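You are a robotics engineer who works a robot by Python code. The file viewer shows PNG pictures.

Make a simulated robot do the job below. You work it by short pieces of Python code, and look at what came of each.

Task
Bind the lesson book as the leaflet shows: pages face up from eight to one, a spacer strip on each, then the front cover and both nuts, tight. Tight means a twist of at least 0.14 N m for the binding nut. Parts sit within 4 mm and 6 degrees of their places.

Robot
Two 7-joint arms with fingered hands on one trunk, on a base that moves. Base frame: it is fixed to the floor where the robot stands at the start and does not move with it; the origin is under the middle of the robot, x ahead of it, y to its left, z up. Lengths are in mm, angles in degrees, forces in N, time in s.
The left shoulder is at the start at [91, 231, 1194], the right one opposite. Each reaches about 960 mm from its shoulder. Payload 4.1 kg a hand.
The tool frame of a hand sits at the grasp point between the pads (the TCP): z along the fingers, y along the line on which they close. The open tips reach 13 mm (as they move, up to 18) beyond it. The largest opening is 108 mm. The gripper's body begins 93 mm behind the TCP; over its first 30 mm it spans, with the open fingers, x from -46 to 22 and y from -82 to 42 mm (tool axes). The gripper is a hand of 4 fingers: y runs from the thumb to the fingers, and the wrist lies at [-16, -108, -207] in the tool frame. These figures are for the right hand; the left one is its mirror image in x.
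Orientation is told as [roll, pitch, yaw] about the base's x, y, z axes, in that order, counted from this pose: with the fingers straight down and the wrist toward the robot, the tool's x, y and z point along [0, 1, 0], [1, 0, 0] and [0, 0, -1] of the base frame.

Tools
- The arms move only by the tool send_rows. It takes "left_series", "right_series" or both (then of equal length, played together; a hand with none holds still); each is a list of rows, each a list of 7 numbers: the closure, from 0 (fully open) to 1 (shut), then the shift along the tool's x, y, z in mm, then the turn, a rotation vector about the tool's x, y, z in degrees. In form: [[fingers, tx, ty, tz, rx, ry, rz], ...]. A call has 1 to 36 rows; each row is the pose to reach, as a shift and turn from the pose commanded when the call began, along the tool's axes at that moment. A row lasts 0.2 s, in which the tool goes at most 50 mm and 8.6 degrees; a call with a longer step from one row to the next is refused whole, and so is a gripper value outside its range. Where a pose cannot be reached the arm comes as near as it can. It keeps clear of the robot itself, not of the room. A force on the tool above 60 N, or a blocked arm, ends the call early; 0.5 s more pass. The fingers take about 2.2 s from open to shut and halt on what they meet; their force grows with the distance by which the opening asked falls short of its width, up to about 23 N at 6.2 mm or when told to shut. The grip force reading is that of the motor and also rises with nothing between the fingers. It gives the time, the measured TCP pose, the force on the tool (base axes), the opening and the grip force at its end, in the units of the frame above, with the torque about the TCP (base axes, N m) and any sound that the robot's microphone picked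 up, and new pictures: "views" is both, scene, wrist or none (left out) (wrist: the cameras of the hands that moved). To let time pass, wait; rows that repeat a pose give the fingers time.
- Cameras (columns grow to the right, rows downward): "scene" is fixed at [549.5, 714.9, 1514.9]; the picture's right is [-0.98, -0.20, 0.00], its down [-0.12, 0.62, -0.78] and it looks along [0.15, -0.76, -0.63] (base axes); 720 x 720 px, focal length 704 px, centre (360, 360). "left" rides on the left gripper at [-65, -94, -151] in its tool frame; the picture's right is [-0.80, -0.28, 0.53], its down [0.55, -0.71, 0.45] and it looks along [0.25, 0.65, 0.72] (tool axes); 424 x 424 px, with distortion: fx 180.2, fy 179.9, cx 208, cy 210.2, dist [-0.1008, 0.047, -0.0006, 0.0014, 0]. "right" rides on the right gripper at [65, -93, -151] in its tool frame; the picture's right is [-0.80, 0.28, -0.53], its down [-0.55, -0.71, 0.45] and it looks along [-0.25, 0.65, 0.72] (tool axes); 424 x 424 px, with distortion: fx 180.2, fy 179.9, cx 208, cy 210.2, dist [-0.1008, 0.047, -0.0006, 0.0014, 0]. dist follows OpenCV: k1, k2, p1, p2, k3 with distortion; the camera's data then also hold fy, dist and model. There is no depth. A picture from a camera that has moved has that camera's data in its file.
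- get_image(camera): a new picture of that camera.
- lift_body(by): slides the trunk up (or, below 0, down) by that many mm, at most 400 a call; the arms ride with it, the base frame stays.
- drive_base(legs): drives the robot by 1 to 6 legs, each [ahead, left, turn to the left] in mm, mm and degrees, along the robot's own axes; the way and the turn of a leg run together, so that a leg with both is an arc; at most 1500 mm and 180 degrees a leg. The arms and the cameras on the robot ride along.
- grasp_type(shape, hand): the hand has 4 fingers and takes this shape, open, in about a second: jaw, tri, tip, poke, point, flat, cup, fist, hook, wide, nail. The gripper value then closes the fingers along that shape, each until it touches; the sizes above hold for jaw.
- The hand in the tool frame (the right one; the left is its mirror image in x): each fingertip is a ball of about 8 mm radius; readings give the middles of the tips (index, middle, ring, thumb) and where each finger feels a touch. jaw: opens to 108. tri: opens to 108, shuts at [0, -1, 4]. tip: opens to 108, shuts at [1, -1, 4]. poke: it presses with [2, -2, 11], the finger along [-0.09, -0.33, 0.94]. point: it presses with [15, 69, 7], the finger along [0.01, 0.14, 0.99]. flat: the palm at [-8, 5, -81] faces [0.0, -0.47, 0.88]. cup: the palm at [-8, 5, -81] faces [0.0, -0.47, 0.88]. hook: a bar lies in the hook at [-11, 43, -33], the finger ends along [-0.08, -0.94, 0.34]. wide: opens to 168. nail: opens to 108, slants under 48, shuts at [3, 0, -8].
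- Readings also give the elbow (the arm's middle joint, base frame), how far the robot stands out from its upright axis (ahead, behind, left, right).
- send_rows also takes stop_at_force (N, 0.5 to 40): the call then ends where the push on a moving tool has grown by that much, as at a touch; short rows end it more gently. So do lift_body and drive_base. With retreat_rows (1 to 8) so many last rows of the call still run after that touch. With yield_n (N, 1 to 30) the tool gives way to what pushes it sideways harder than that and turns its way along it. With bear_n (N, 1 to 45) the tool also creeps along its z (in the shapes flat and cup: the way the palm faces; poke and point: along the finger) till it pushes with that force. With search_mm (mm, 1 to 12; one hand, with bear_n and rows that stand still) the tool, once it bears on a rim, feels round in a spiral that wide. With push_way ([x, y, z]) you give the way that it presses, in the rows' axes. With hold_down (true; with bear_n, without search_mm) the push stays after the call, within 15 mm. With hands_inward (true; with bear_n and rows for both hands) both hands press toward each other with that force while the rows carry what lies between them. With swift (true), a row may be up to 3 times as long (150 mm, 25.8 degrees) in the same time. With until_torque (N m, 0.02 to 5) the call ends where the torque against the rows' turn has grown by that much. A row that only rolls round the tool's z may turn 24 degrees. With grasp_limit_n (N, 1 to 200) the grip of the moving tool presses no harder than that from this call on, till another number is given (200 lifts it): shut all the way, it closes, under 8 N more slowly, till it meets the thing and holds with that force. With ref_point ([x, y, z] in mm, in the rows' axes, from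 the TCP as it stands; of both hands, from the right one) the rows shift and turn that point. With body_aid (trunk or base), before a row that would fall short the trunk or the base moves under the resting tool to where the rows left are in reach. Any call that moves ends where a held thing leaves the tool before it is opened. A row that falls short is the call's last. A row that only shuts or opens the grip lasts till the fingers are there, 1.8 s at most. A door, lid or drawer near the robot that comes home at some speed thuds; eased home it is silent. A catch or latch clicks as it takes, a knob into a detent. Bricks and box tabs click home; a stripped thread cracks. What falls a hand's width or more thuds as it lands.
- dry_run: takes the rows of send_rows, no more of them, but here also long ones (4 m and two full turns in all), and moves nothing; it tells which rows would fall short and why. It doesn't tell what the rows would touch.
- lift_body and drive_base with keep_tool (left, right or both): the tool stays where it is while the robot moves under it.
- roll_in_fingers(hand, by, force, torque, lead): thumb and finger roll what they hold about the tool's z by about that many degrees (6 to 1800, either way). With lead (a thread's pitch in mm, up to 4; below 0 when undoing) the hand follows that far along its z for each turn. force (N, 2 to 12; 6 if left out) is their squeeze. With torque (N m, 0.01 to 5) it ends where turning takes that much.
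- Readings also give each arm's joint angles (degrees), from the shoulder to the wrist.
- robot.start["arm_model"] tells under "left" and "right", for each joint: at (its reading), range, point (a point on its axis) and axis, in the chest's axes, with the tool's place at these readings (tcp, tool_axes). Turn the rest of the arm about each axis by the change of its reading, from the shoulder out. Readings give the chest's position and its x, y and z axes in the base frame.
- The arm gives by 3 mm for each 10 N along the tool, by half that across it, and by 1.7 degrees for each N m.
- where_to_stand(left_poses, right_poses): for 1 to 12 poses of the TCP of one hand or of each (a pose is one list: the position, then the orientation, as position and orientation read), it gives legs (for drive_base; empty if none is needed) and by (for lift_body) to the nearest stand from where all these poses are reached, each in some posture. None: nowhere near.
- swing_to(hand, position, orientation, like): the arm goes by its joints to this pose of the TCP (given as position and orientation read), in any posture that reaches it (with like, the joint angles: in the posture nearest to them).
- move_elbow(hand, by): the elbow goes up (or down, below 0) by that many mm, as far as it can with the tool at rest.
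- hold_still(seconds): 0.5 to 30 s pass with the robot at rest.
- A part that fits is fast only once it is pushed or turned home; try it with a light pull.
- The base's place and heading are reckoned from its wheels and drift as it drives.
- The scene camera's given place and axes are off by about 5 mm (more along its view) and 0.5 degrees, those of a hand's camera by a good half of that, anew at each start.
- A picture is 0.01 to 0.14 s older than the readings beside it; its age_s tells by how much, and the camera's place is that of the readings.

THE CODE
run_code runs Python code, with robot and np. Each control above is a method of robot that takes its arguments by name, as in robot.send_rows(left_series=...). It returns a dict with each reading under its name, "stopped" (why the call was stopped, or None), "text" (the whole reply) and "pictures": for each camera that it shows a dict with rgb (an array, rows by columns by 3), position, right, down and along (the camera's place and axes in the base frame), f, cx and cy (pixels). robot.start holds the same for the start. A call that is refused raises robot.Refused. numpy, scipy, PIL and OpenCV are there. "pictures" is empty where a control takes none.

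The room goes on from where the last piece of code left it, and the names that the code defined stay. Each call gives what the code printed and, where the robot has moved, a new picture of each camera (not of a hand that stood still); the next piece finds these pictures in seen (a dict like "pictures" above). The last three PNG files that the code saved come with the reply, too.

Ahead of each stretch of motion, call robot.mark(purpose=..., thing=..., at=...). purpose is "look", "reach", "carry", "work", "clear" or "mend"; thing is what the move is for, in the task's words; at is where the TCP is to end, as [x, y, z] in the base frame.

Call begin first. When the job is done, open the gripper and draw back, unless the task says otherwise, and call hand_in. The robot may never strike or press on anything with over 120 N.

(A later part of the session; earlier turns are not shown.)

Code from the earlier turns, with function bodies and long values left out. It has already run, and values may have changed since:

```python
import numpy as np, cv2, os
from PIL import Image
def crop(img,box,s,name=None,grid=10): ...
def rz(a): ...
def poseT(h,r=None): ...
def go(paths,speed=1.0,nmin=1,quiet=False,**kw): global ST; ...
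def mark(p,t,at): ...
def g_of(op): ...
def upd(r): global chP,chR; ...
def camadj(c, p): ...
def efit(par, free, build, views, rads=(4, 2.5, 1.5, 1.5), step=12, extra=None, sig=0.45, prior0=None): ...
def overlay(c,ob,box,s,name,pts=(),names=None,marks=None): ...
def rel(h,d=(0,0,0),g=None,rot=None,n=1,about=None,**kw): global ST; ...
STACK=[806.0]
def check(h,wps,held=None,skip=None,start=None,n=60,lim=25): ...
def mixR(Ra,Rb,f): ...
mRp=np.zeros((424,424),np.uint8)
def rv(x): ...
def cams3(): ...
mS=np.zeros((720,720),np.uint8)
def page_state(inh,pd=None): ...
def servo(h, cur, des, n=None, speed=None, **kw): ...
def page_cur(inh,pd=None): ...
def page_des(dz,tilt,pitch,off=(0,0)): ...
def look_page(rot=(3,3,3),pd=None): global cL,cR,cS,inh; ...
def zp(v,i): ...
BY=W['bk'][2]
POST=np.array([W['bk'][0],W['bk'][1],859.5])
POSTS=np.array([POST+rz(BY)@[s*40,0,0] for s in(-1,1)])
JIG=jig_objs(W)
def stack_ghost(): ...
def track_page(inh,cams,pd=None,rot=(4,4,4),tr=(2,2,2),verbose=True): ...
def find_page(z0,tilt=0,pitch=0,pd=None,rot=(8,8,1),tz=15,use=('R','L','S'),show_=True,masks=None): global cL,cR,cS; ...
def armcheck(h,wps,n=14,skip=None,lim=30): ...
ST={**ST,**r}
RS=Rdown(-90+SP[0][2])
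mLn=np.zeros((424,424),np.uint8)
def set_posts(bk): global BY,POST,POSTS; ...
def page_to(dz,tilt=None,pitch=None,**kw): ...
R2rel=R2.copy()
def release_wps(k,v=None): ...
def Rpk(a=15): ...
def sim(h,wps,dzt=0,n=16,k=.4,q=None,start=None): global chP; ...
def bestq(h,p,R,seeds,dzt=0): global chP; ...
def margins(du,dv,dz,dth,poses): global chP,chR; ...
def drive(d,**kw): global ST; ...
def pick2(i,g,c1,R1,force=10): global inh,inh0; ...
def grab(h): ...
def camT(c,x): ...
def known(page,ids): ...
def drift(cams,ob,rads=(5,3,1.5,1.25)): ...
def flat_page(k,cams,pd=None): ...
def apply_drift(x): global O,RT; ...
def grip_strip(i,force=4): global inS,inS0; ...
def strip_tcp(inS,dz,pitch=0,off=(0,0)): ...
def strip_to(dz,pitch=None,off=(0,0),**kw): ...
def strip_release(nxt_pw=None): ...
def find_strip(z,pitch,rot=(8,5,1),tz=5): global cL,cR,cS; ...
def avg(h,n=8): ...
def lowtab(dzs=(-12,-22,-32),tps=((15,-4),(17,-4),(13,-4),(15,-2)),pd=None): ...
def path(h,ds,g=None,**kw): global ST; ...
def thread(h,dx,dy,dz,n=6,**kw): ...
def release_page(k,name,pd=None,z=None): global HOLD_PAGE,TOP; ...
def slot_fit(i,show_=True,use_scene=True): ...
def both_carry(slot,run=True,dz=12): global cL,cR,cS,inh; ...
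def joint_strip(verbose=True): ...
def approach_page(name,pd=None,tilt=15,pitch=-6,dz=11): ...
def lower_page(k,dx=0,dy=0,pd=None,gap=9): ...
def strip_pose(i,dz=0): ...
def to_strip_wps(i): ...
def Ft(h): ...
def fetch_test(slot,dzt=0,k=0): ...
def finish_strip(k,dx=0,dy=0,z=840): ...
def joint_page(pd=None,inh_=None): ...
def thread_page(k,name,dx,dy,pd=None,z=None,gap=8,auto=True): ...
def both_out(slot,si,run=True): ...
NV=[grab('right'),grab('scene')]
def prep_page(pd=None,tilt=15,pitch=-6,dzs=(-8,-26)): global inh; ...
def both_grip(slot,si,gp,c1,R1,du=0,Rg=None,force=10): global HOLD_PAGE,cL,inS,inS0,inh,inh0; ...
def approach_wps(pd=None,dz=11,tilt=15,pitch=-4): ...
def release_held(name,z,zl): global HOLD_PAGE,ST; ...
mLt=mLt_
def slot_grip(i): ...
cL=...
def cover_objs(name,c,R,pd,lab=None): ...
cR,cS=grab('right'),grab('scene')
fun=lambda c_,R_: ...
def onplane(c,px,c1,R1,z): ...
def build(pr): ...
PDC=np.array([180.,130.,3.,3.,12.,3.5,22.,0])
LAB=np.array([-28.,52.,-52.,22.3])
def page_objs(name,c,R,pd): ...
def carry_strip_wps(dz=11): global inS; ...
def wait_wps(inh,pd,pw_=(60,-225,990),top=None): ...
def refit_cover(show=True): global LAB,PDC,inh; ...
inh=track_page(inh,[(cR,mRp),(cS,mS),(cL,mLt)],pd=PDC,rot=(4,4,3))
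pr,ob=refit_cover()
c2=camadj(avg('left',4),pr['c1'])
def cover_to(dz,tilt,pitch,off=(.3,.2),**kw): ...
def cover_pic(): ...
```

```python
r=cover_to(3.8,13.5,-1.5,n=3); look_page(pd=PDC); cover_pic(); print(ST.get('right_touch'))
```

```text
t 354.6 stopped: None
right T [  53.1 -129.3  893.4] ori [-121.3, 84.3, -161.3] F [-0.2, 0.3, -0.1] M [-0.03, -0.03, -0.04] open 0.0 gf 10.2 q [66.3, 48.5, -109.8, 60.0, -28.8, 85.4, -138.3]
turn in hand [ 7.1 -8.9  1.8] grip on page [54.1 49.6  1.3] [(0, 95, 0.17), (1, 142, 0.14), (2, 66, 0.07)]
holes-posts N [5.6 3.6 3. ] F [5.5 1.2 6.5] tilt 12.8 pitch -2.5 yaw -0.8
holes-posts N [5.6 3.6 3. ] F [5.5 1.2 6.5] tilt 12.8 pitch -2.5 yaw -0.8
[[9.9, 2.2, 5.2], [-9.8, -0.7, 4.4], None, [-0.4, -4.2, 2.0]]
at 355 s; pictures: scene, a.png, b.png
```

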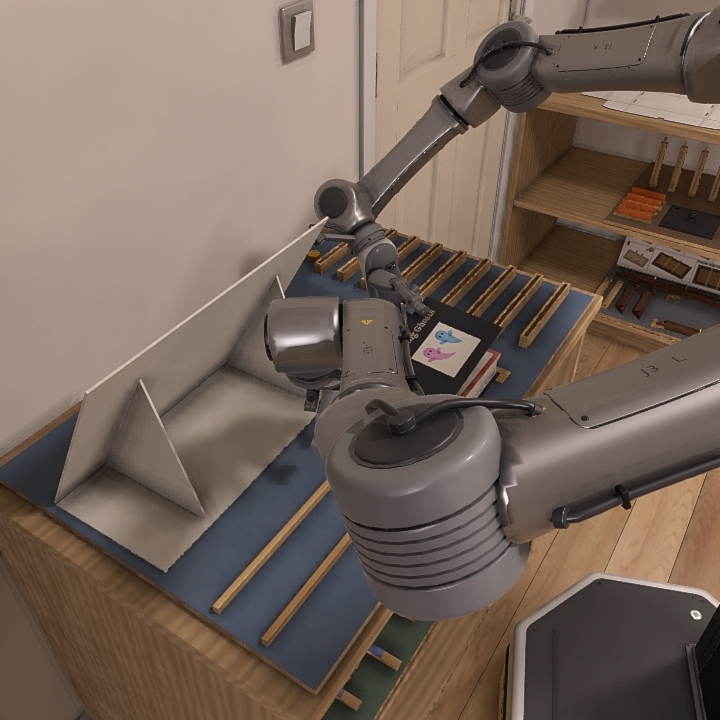

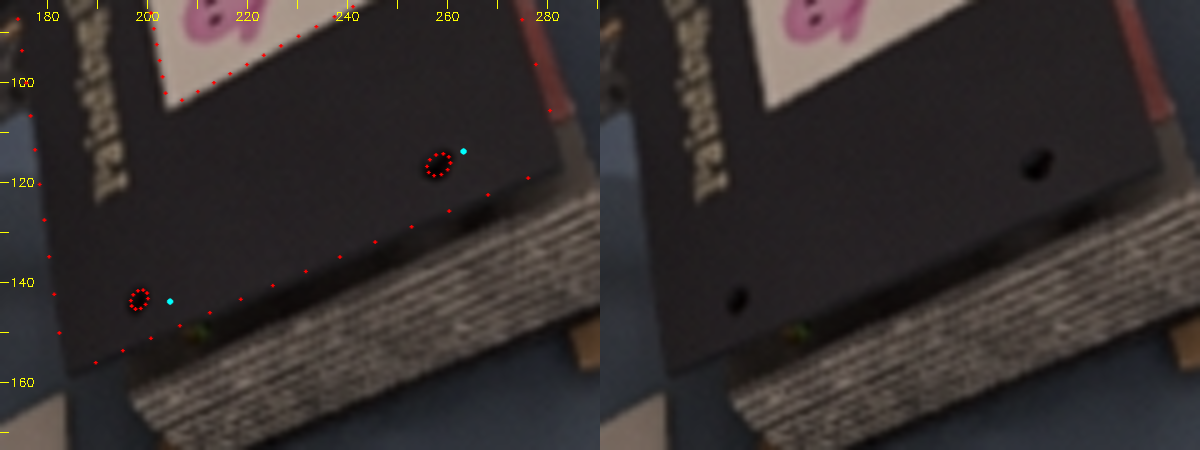

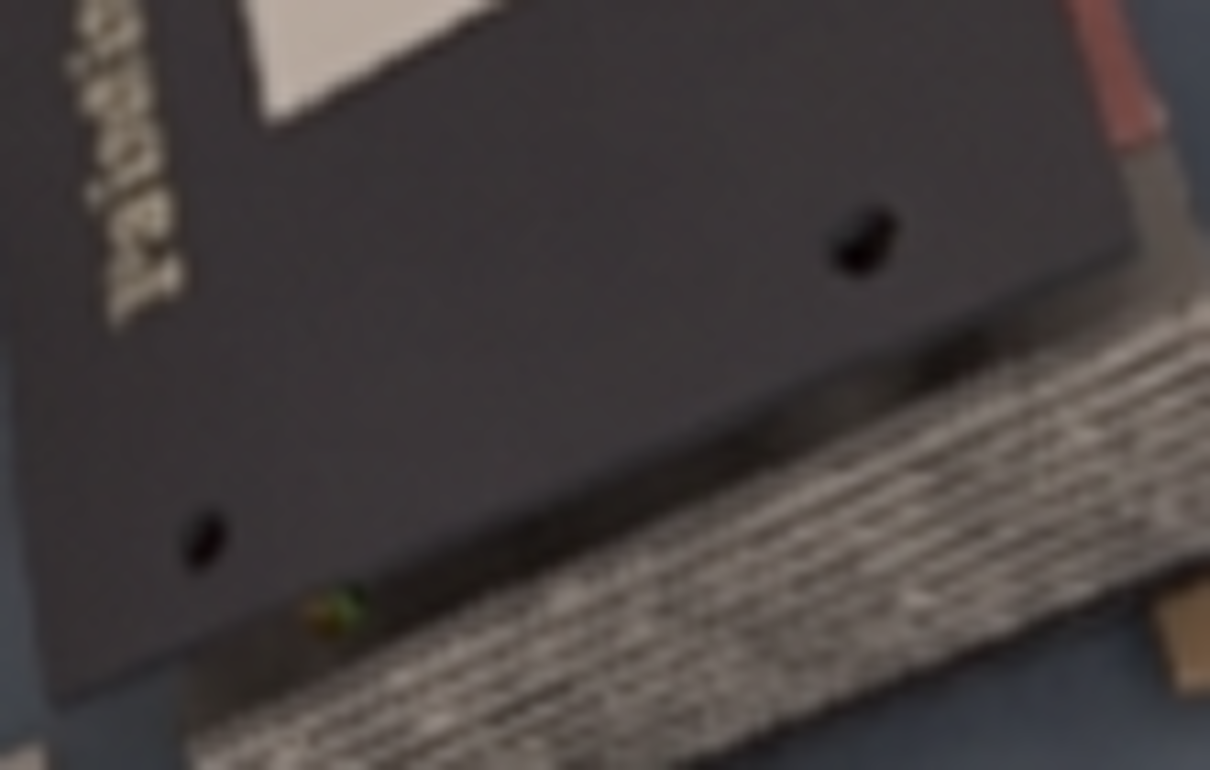

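```python
r=cover_to(7.5,13,-2,n=3); look_page(pd=PDC); cover_pic(); print(ST.get('right_touch'),ST['right_fingertips'])
```

```text
t 355.7 stopped: None
right T [  50.6 -130.2  896.8] ori [-125.8, 84.4, -164.4] F [0.0, -0.4, -0.6] M [-0.02, -0.04, -0.01] open 0.0 gf 10.3 q [66.6, 48.1, -109.9, 59.7, -29.2, 86.5, -139.1]
turn in hand [  6.6 -10.5   3.1] grip on page [54.5 49.   2.3] [(0, 94, 0.18), (1, 135, 0.14), (2, 67, 0.09)]
holes-posts N [-2.7 -2.   4.1] F [-2.8 -0.7  6.3] tilt 14.0 pitch -1.5 yaw 1.9
holes-posts N [-2.7 -2.   4.1] F [-2.8 -0.7  6.3] tilt 14.0 pitch -1.5 yaw 1.9
[[10.1, 1.8, 5.8], [-8.9, -0.9, 4.8], None, [0.5, -4.0, 2.6]] [[8.9, 7.2, 4.4], [-8.9, 4.4, 4.3], [-27.1, -5.1, -70.4], [1.3, -9.8, 2.6]]
at 356 s; pictures: scene, right, a.png, b.png
```

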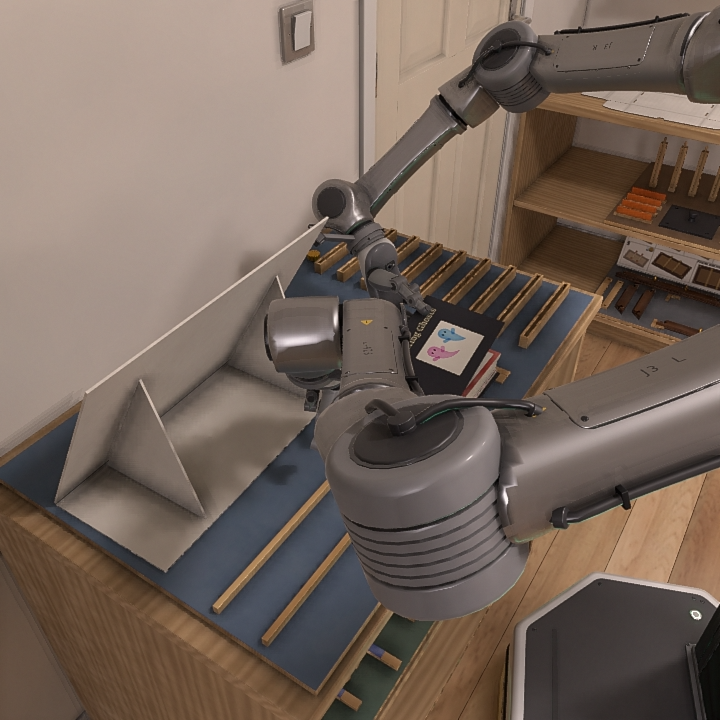

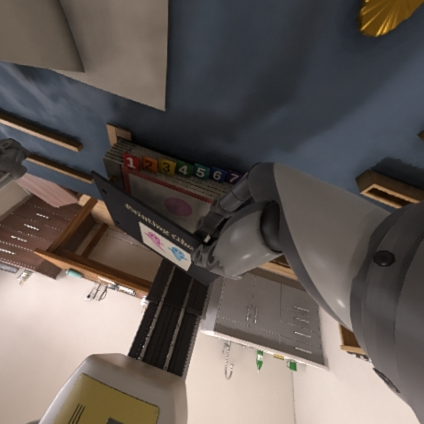

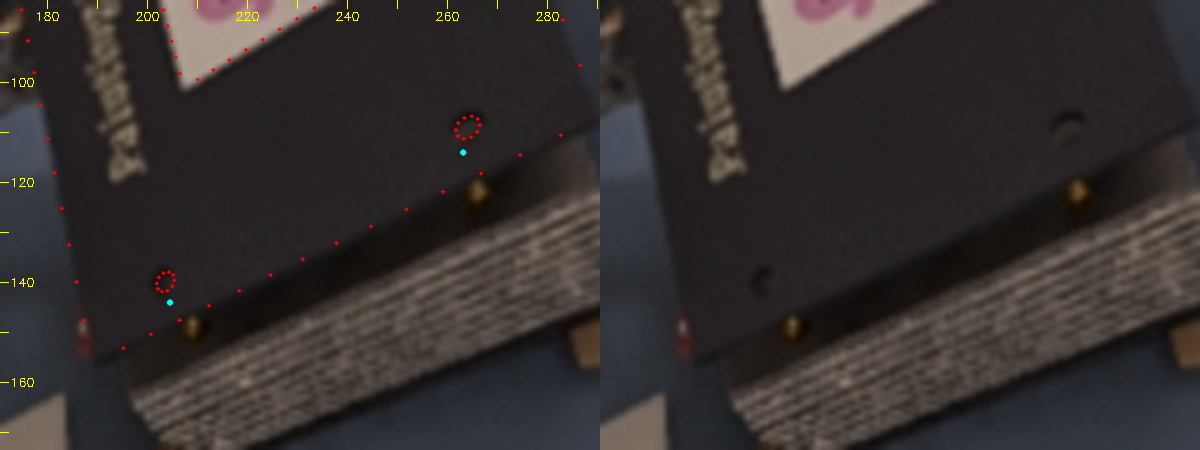

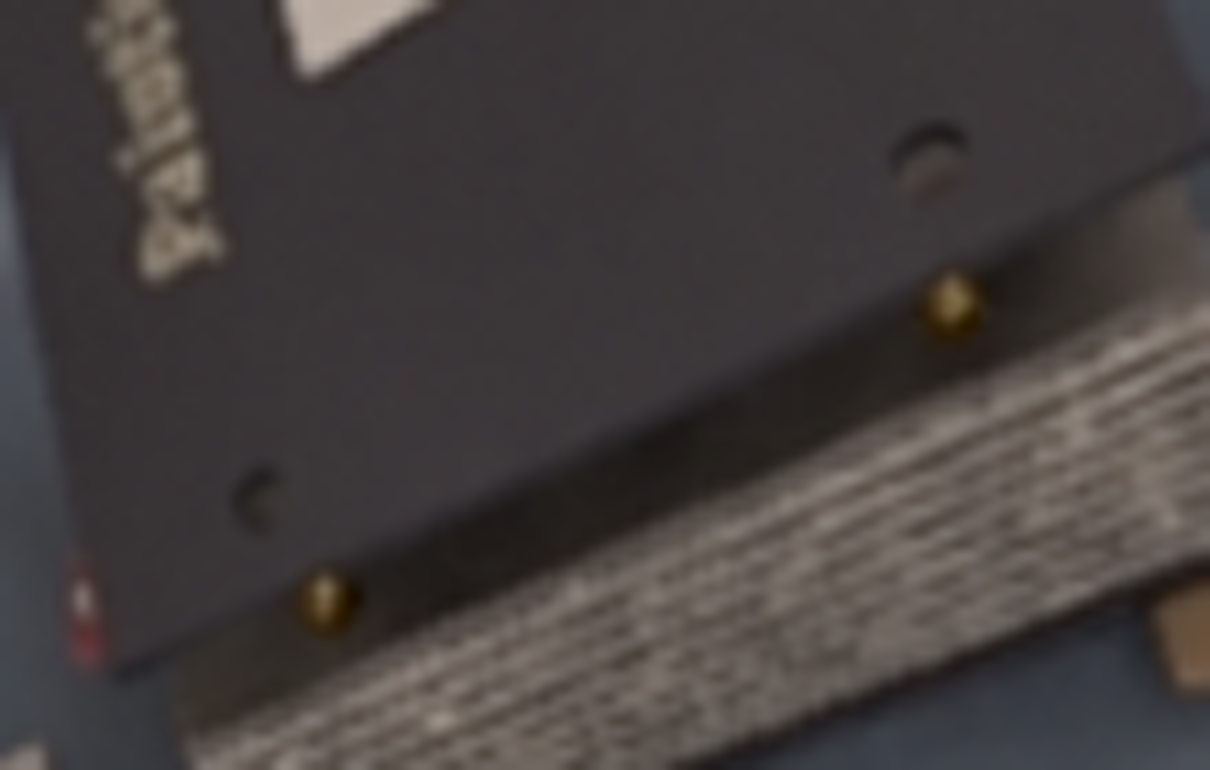

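```python
def sample(n=4,sec=.5):
    global ST
    out=[]
    for i in range(n):
        r=robot.hold_still(seconds=sec); ST={**ST,**r}; print('t',r['time_s'],'gf',r['right_gripper_force'],'open',r['right_opening'],end=' ')
        cR_,cL_,cS_=cams3(); i2=track_page(inh,[(cR_,mRp),(cL_,mLt),(cS_,mS)],pd=PDC,rot=(3,3,3),verbose=False); out.append(page_state(i2,PDC)-POSTS)
    return np.array(out)
S=sample(4)
```

```text
t 356.2 gf 9.7 open 0.0 holes-posts N [-2.6 -1.8  4. ] F [-2.7 -0.5  6. ] tilt 14.0 pitch -1.4 yaw 1.9
t 356.7 gf 10.0 open 0.0 holes-posts N [-2.8 -1.8  3.9] F [-2.8 -0.4  5.9] tilt 14.0 pitch -1.4 yaw 1.9
t 357.2 gf 9.9 open 0.0 holes-posts N [-2.7 -1.9  4. ] F [-2.8 -0.5  6. ] tilt 14.0 pitch -1.4 yaw 1.9
t 357.7 gf 10.0 open 0.0 holes-posts N [-3.2 -2.1  4.3] F [-3.3 -0.5  6.3] tilt 13.9 pitch -1.4 yaw 2.1
at 358 s; pictures: scene
```

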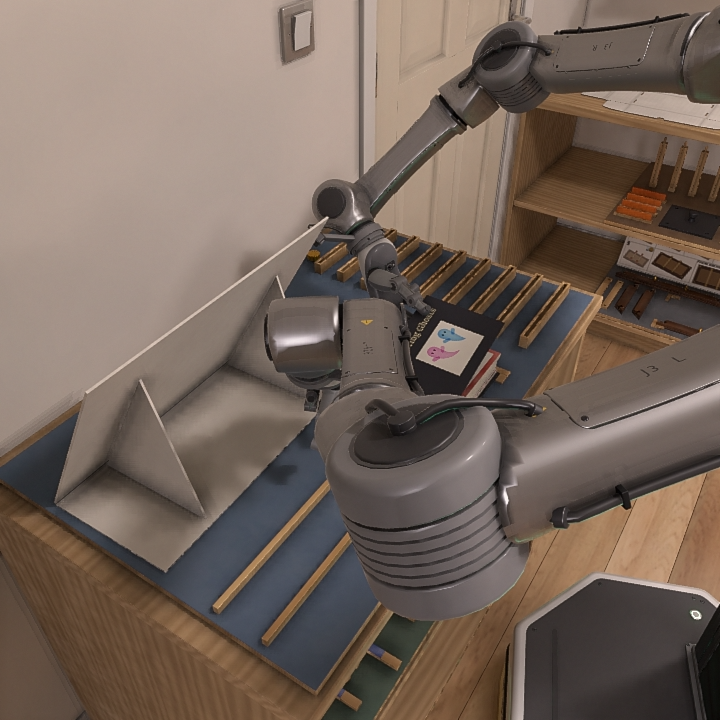

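```python
S=sample(1,.6); S=sample(1,.7)
```

```text
t 358.3 gf 10.1 open 0.0 holes-posts N [-4.6 -2.1  7.8] F [-4.7  0.2  9.5] tilt 12.6 pitch -1.2 yaw 2.6
t 359.0 gf 9.8 open 0.0 holes-posts N [-4.6 -2.   7.7] F [-4.6  0.3  9.4] tilt 12.6 pitch -1.2 yaw 2.6
at 359 s; pictures: scene
```

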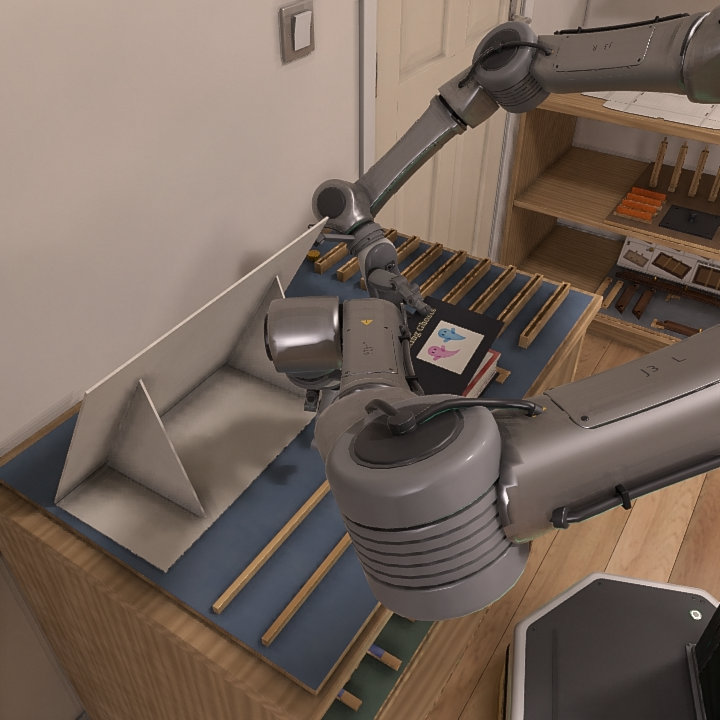

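```python
r=rel('right',(3.0,1.0,-1.5),rot=(0,0,-.9),about=POST+[-2.5,-.7,7],n=2)
look_page(pd=PDC); D=page_state(inh,PDC)-POSTS
dx,dy=np.clip(np.array([.3,.2])-D[:,:2].mean(0),-3,3)*.5
r=thread('right',float(dx),float(dy),-10,n=6); print(Ft('right')); look_page(pd=PDC,rot=(5,5,3)); cover_pic()
```

```text
t 359.9 stopped: None
right T [  51.8 -130.5  895.5] ori [-125.6, 84.0, -164.8] F [-0.2, -0.3, 0.1] M [-0.06, -0.01, 0.0] open 0.0 gf 10.5 q [66.2, 48.1, -109.8, 59.4, -28.9, 86.5, -138.7]
turn in hand [ 6.6 -8.6  3.6] grip on page [55.4 49.3  2.4] [(0, 93, 0.15), (1, 128, 0.16), (2, 66, 0.13)]
holes-posts N [-1.6 -0.1  6.8] F [-1.6  0.8  8.5] tilt 12.3 pitch -1.2 yaw 1.6
holes-posts N [-1.6 -0.1  6.8] F [-1.6  0.8  8.5] tilt 12.3 pitch -1.2 yaw 1.6
t 361.8 stopped: None
right T [  53.2 -130.7  884.5] ori [-125.6, 83.9, -165.1] F [0.4, 0.5, -1.2] M [-0.02, -0.05, -0.01] open 0.0 gf 9.8 q [65.3, 46.9, -109.8, 57.2, -28.9, 87.0, -139.7]
[ 0.2  0.6 -1.2]
turn in hand [ 6.7 -8.2  3.3] grip on page [54.5 49.1  2.1] [(0, 89, 0.15), (1, 140, 0.15), (2, 67, 0.08)]
holes-posts N [ 1.4  0.  -2.9] F [ 1.4  0.1 -1.1] tilt 11.9 pitch -1.3 yaw 1.0
holes-posts N [ 1.4  0.  -2.9] F [ 1.4  0.1 -1.1] tilt 11.9 pitch -1.3 yaw 1.0
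at 362 s; pictures: scene, right, a.png, b.png
```

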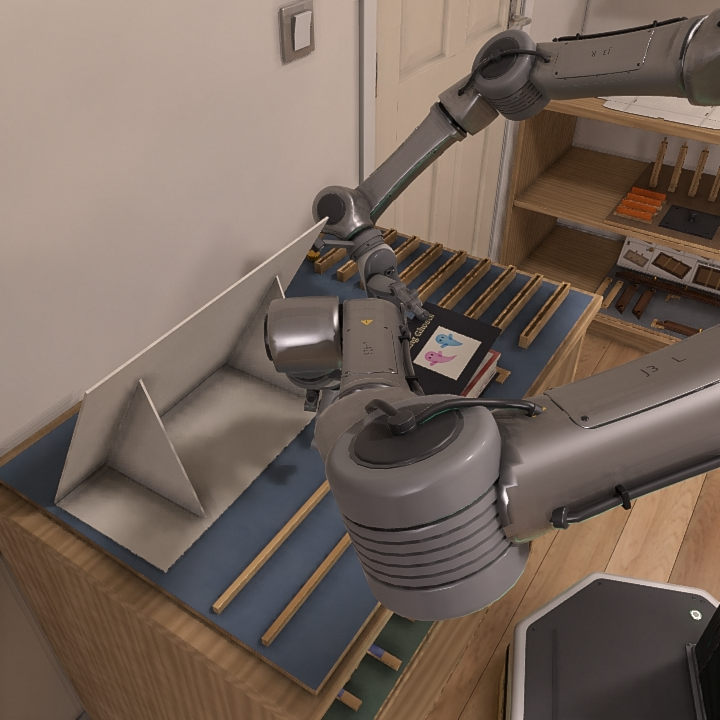

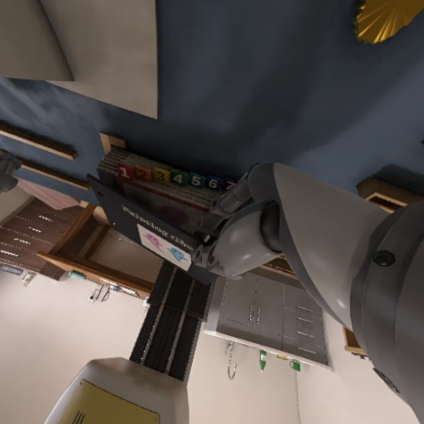

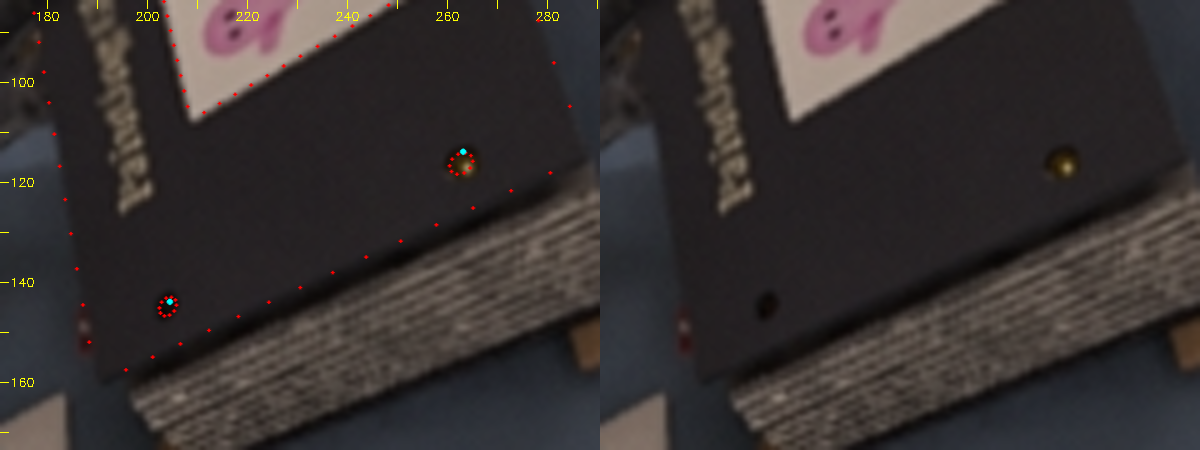

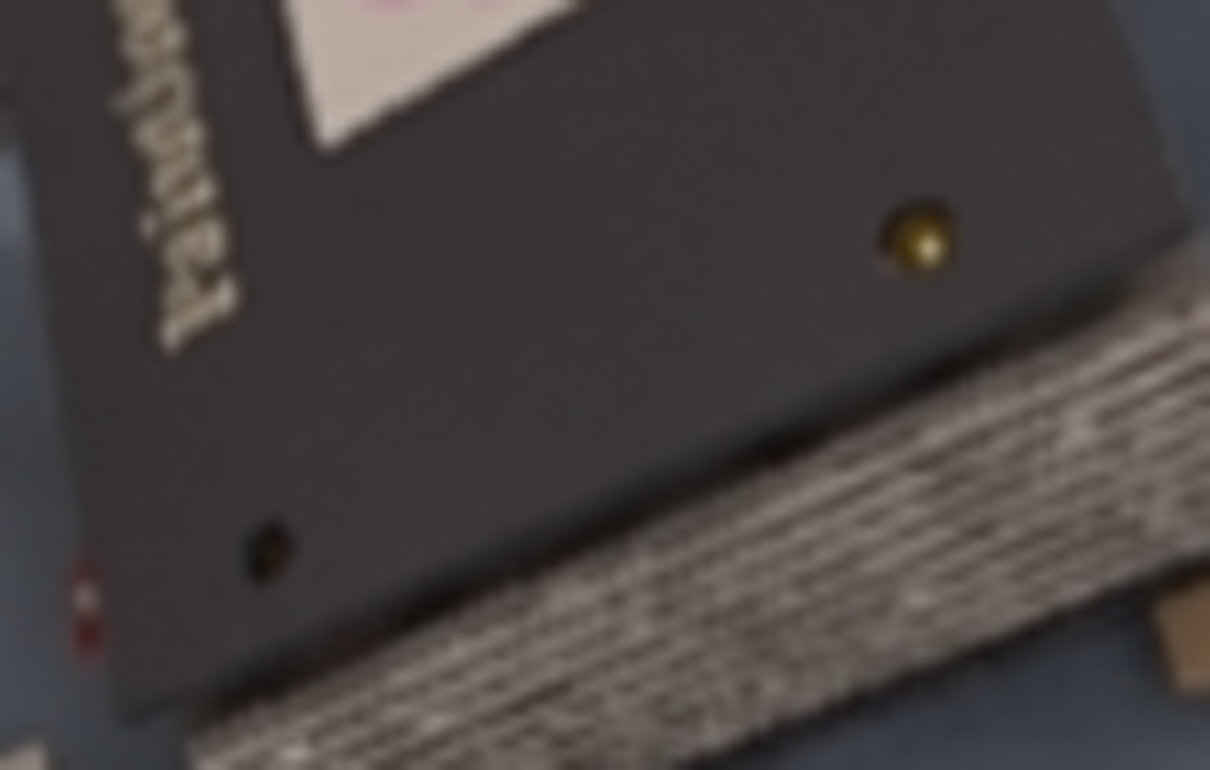

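```python
r=rel('right',(-1.0,0,-5.5),rot=(-1.0,0,0),about=POST+[1.4,0,-2],n=4,stop_at_force=4); print(Ft('right')); look_page(pd=PDC,rot=(4,4,3)); cover_pic()
```

```text
t 363.1 stopped: None
right T [  52.4 -130.1  881.5] ori [-116.6, 83.1, -155.7] F [0.0, -1.3, 1.4] M [-0.05, -0.07, 0.0] open 0.0 gf 10.7 q [65.5, 46.6, -110.1, 57.1, -29.3, 86.8, -138.6]
[ 0.5 -1.2  1.4]
turn in hand [ 6.5 -7.3  3.1] grip on page [54.2 48.5  0.9] [(0, 91, 0.14), (1, 143, 0.13), (2, 69, 0.09)]
holes-posts N [ 0.6 -0.1 -5.6] F [ 0.6  0.4 -3.9] tilt 12.4 pitch -1.2 yaw 1.3
holes-posts N [ 0.6 -0.1 -5.6] F [ 0.6  0.4 -3.9] tilt 12.4 pitch -1.2 yaw 1.3
at 363 s; pictures: scene, right, a.png, b.png
```

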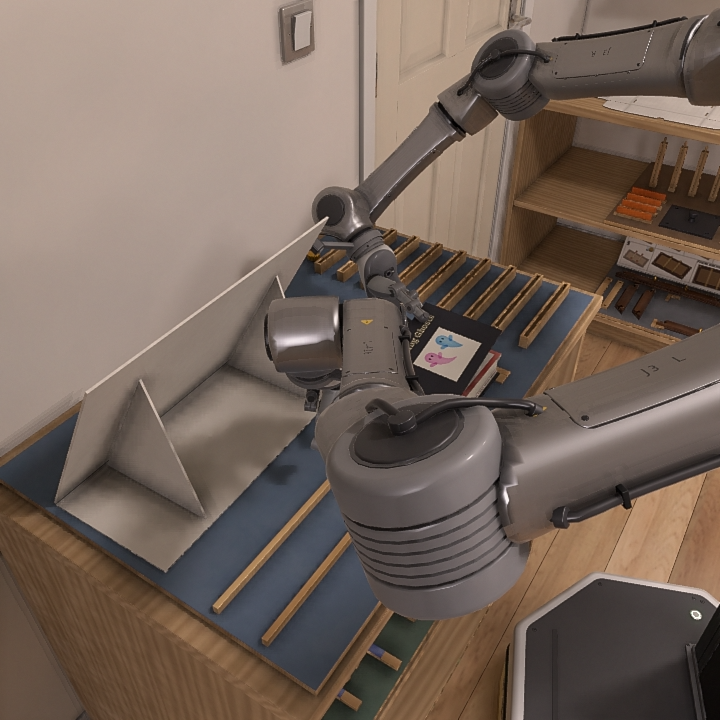

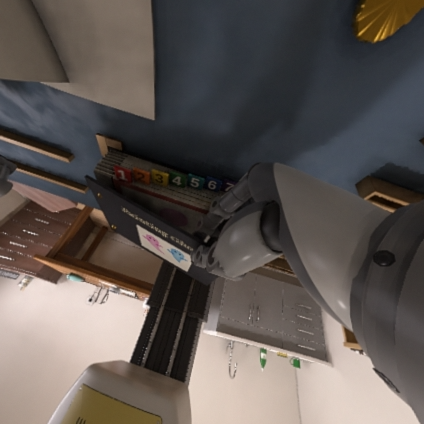

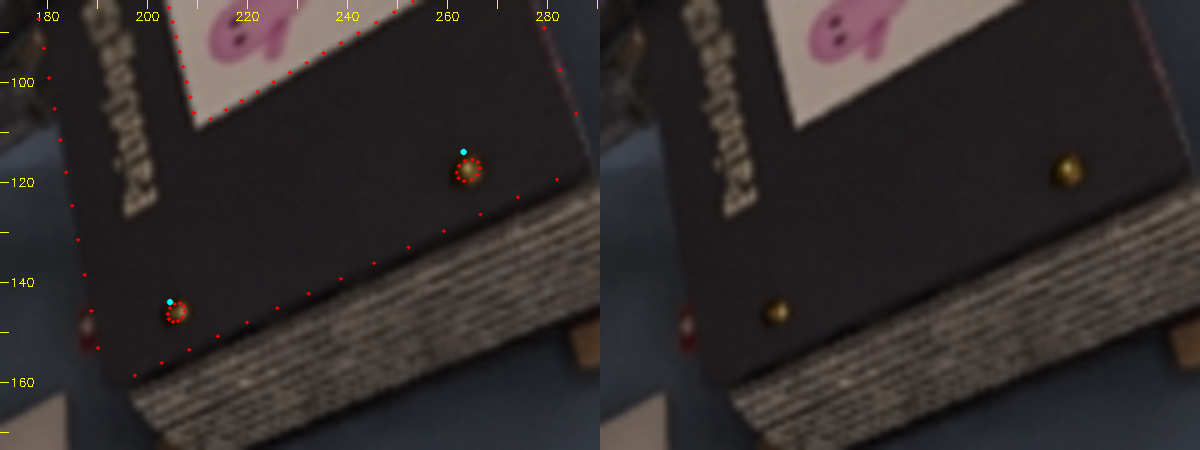

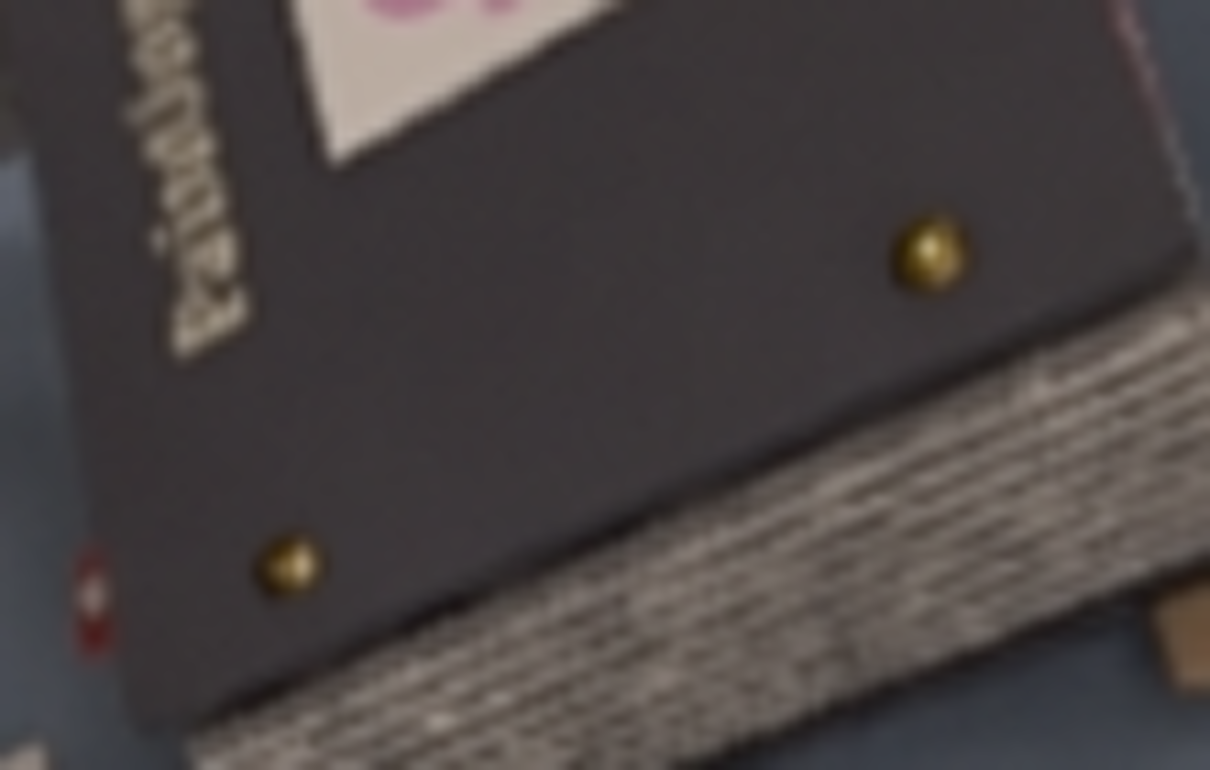

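```python
Rq=rz(BY)@RS; g=g_of(7)
c_,Rp=page_cur(inh,PDC); zt=c_[2]+(-(Rp[0,2]*(13-c_[0])+Rp[1,2]*(5-c_[1]))+2.0)/Rp[2,2]; print('spine top',zt)
t=np.array([13,5,zt+2.5]); p,R=poseT('left')
wL=[(np.array([22,52,878.]),mixR(R,Rq,.7),g_of(14)),(t+[0,6,10],Rq,g),(t,Rq,g)]
mark('reach','front cover',t)
r=go({'left':wL},speed=.5); print(Ft('left'))
w=release_wps((876-843)/5); check('right',w); armcheck('right',w); print([x[0] for x in w])
```

```text
spine top 855.9493449598579
t 365.2 stopped: None
left T [ 14.    6.4 857.3] ori [-0.1, -0.1, -109.2] F [-0.3, 0.0, 0.2] M [-0.01, 0.0, 0.03] open 9.2 gf 0.0 q [67.7, 33.1, -84.3, 103.1, 90.9, -44.4, -34.7]
[-0.3 -0.1  0.2]
clear: {('hand', 'stack'): (4.9, np.float64(0.0), 2), ('hand', 'board'): (14.0, np.float64(0.76), 16)}
arm: {} end q [  76.   50. -115.   63.  -44.   72. -127.]
[array([  52.9, -130. ,  879.2]), array([  54.4, -130. ,  873.2]), array([  72.4, -134. ,  868.2]), array([ 109.4, -141. ,  870.2])]
at 365 s; pictures: scene, left
```

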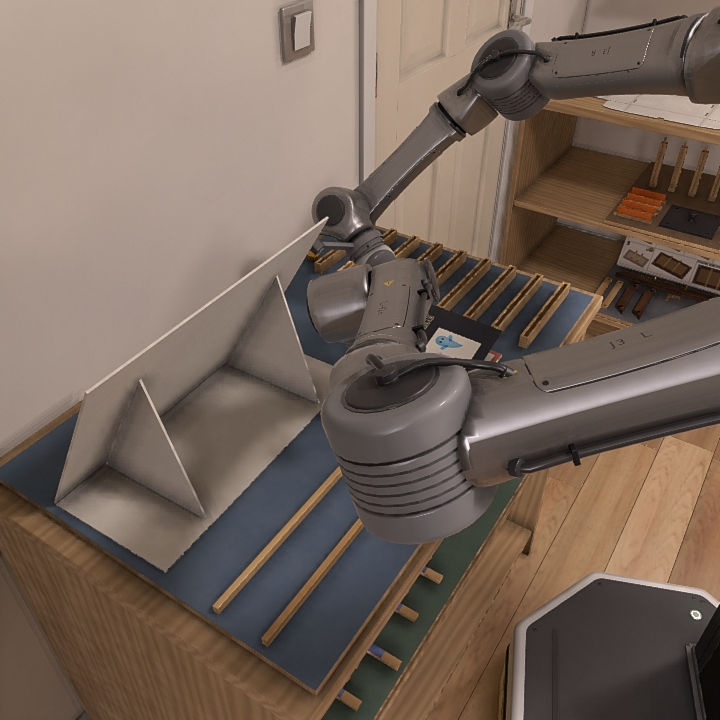

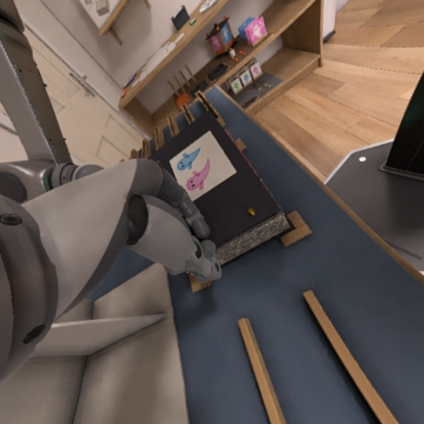

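```python
def release_wps(k,v=None):
    p,R=poseT('right'); z=843+5*k; g=g_of(15); p2=np.array([p[0]+2,p[1] if v is None else v,min(z,p[2]-5)])
    return [(p*.75+p2*.25,mixR(R,R2rel,.55),g),(p2,R2rel,g),(p2+[18,-4,-5],R2rel,g),(p2+[46,-11,-3],R2rel,g_of(20))]
r=release_held('front cover',876,852.5); print(Ft('left'))
mLt_=mLt; mLt=mLn
TOP=find_page(847.7,0,0,pd=PDC,rot=(6,4,1),tz=6,use=('L','S','R'),show_=False); STACK[0]=850; mLt=mLt_
aR,aL=avg('right',4),avg('left',4)
Image.fromarray(np.hstack([overlay(aL,page_objs('pg',*TOP,PDC),(130,90,310,290),4,None),crop(aR['rgb'],(30,170,230,330),5,grid=0)])).save('a.png')
```

```text
t 368.7 stopped: None
left T [ 13.4   5.2 852.7] ori [-0.1, -0.1, -109.2] F [0.2, -0.3, 0.2] M [0.0, 0.0, -0.02] open 6.1 gf 0.0 q [67.2, 32.7, -84.4, 102.4, 90.6, -44.2, -35.0]
right T [ 100.2 -141.2  873.9] ori [-23.0, 64.2, -63.1] F [-0.7, -0.2, -0.6] M [0.01, -0.03, 0.01] open 20.2 gf 0.0 q [76.6, 50.6, -115.7, 66.6, -44.7, 69.8, -125.2]
[ 0.3 -0.2  0.2]
holes [-41.   -1.2 847. ] [ 39.   -0.7 847. ] tilt 0.3 pitch 0.0 corners z [np.float64(845.0), np.float64(845.0), np.float64(845.9), np.float64(845.9)] [(0, 101, 0.15), (1, 54, 0.25), (2, 100, 0.19)]
at 369 s; pictures: scene, right, left, a.png
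```

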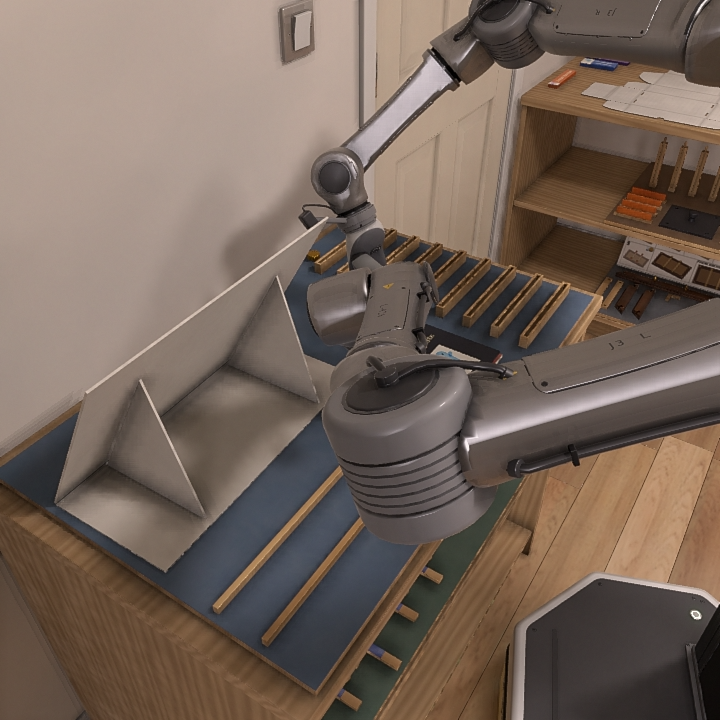

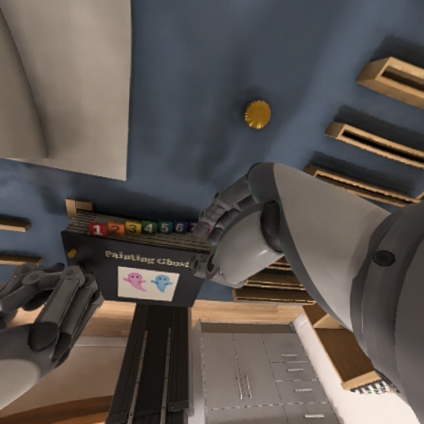

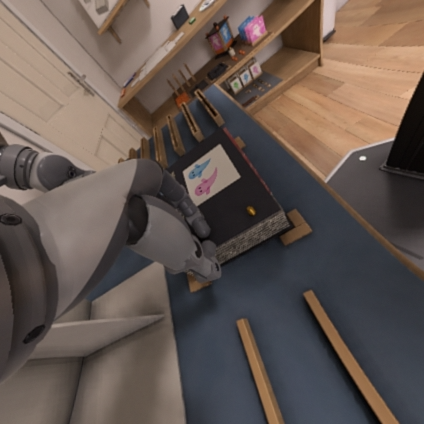

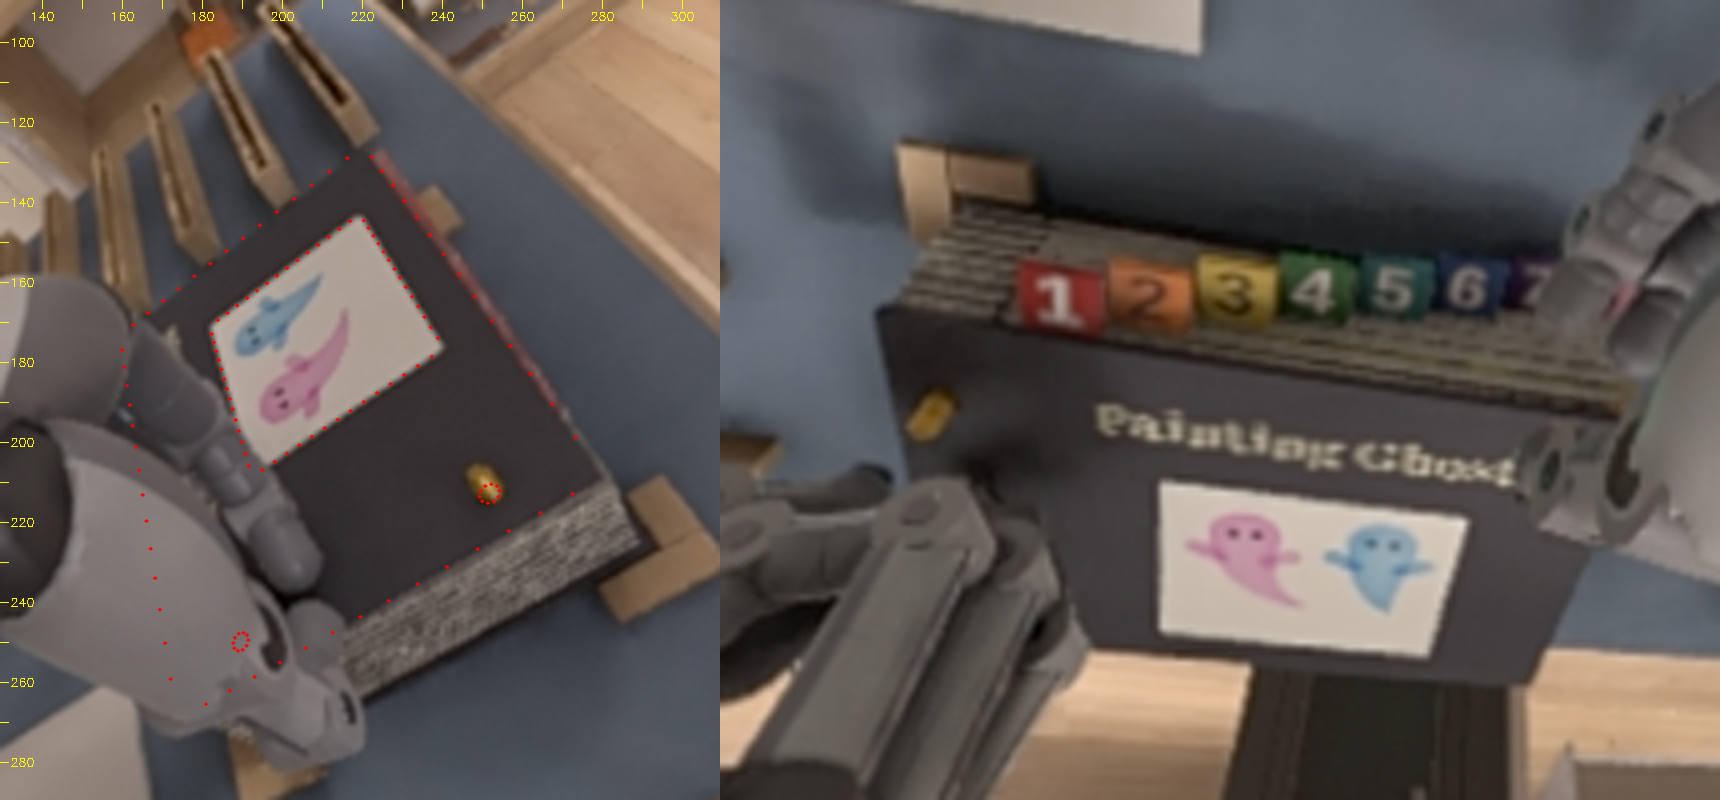

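```python
import inspect
print(poseT('left'), poseT('right'))
print(ST.keys())
```

```text
(array([ 13.4,   5.2, 852.7]), array([[ 1.,  0., -0.],
       [ 0., -1., -0.],
       [-0.,  0., -1.]])) (array([ 100.2, -141.2,  873.9]), array([[ 0.3,  0.3, -0.9],
       [ 0.9, -0.3,  0.3],
       [-0.2, -0.9, -0.4]]))
dict_keys(['stopped', 'text', 'time_s', 'left_position', 'left_orientation', 'left_contact_force', 'left_ft_torque', 'left_opening', 'left_gripper_force', 'left_shape', 'left_fingertips', 'left_joint angles', 'left_elbow', 'right_position', 'right_orientation', 'right_contact_force', 'right_ft_torque', 'right_opening', 'right_gripper_force', 'right_shape', 'right_fingertips', 'right_joint angles', 'right_elbow', 'trunk travel left (down, up)', 'robot x, y, heading', 'stands out', 'chest position', 'chest axes', 'pictures', "left joints allow a turn about the tool's z of", "right joints allow a turn about the tool's z of", 'stopped in row 4 (right hand)', 'left_mean force', 'right_mean force', 'right_touch', 'left_touch', 'stopped in row 4 (left hand)', 'stopped in row 3 (left hand)'])
at 369 s; pictures: none, as the robot has not moved
```

```python
cR,cL,cS=avg('right'),avg('left'),avg('scene')
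Image.fromarray(cv2.resize(cS['rgb'],None,fx=1.5,fy=1.5,interpolation=cv2.INTER_CUBIC)).save('a.png')
Image.fromarray(np.hstack([cv2.resize(c['rgb'],None,fx=2,fy=2,interpolation=cv2.INTER_CUBIC) for c in (cL,cR)])).save('b.png')
print(len(NV),[ (c['rgb'].shape,c['position'].round()) for c in NV])
print(ST['text'])
```

```text
5 [((424, 424, 3), array([ 203., -388., 1105.])), ((720, 720, 3), array([-350.,  654., 1518.])), ((424, 424, 3), array([ 206., -384., 1085.])), ((424, 424, 3), array([ 235.,  -96., 1001.])), ((424, 424, 3), array([  43., -396., 1110.]))]
time_s: 368.7
left_position: [650.6, -19.8, 852.7]
left_orientation: [-0.1, -0.1, -109.2]
left_contact_force: [0.2, -0.3, 0.2]
left_ft_torque: [0.0, 0.0, -0.02]
left_opening: 6.1
left_gripper_force: 0.0
left_shape: nail
left_fingertips: [[-3.0, 12.0, -6.4], [9.4, -3.7, -50.6], [26.5, -8.4, -60.7], [-2.3, -11.7, -8.7]]
left_joint angles: [67.2, 32.7, -84.4, 102.4, 90.6, -44.2, -35.0]
left_elbow: [580.8, 383.6, 1171.2]
right_position: [677.3, -187.9, 873.9]
right_orientation: [-23.0, 64.2, -63.1]
right_contact_force: [-0.7, -0.2, -0.6]
right_ft_torque: [0.01, -0.03, 0.01]
right_opening: 20.2
right_gripper_force: 0.0
right_shape: tri
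right_fingertips: [[10.1, 18.3, 4.2], [-8.0, 18.3, 3.8], [-26.6, -7.7, -60.2], [-1.1, -17.9, 2.9]]
right_joint angles: [76.6, 50.6, -115.7, 66.6, -44.7, 69.8, -125.2]
right_elbow: [556.3, -404.4, 1259.5]
left joints allow a turn about the tool's z of: [160.0, -140.0]
right joints allow a turn about the tool's z of: [60.0, -50.0]
trunk travel left (down, up): [-779.0, 161.0]
robot x, y, heading: [143.5, 34.7, 0.1]
stands out: [711.0, 289.0, 411.0, 523.0]
chest position: [147.4, 33.4, 1274.2]
chest axes: [[1.0, 0.0016, -0.0048], [-0.0016, 1.0, 0.001], [0.0048, -0.001, 1.0]]
at 369 s; pictures: a.png, b.png
```

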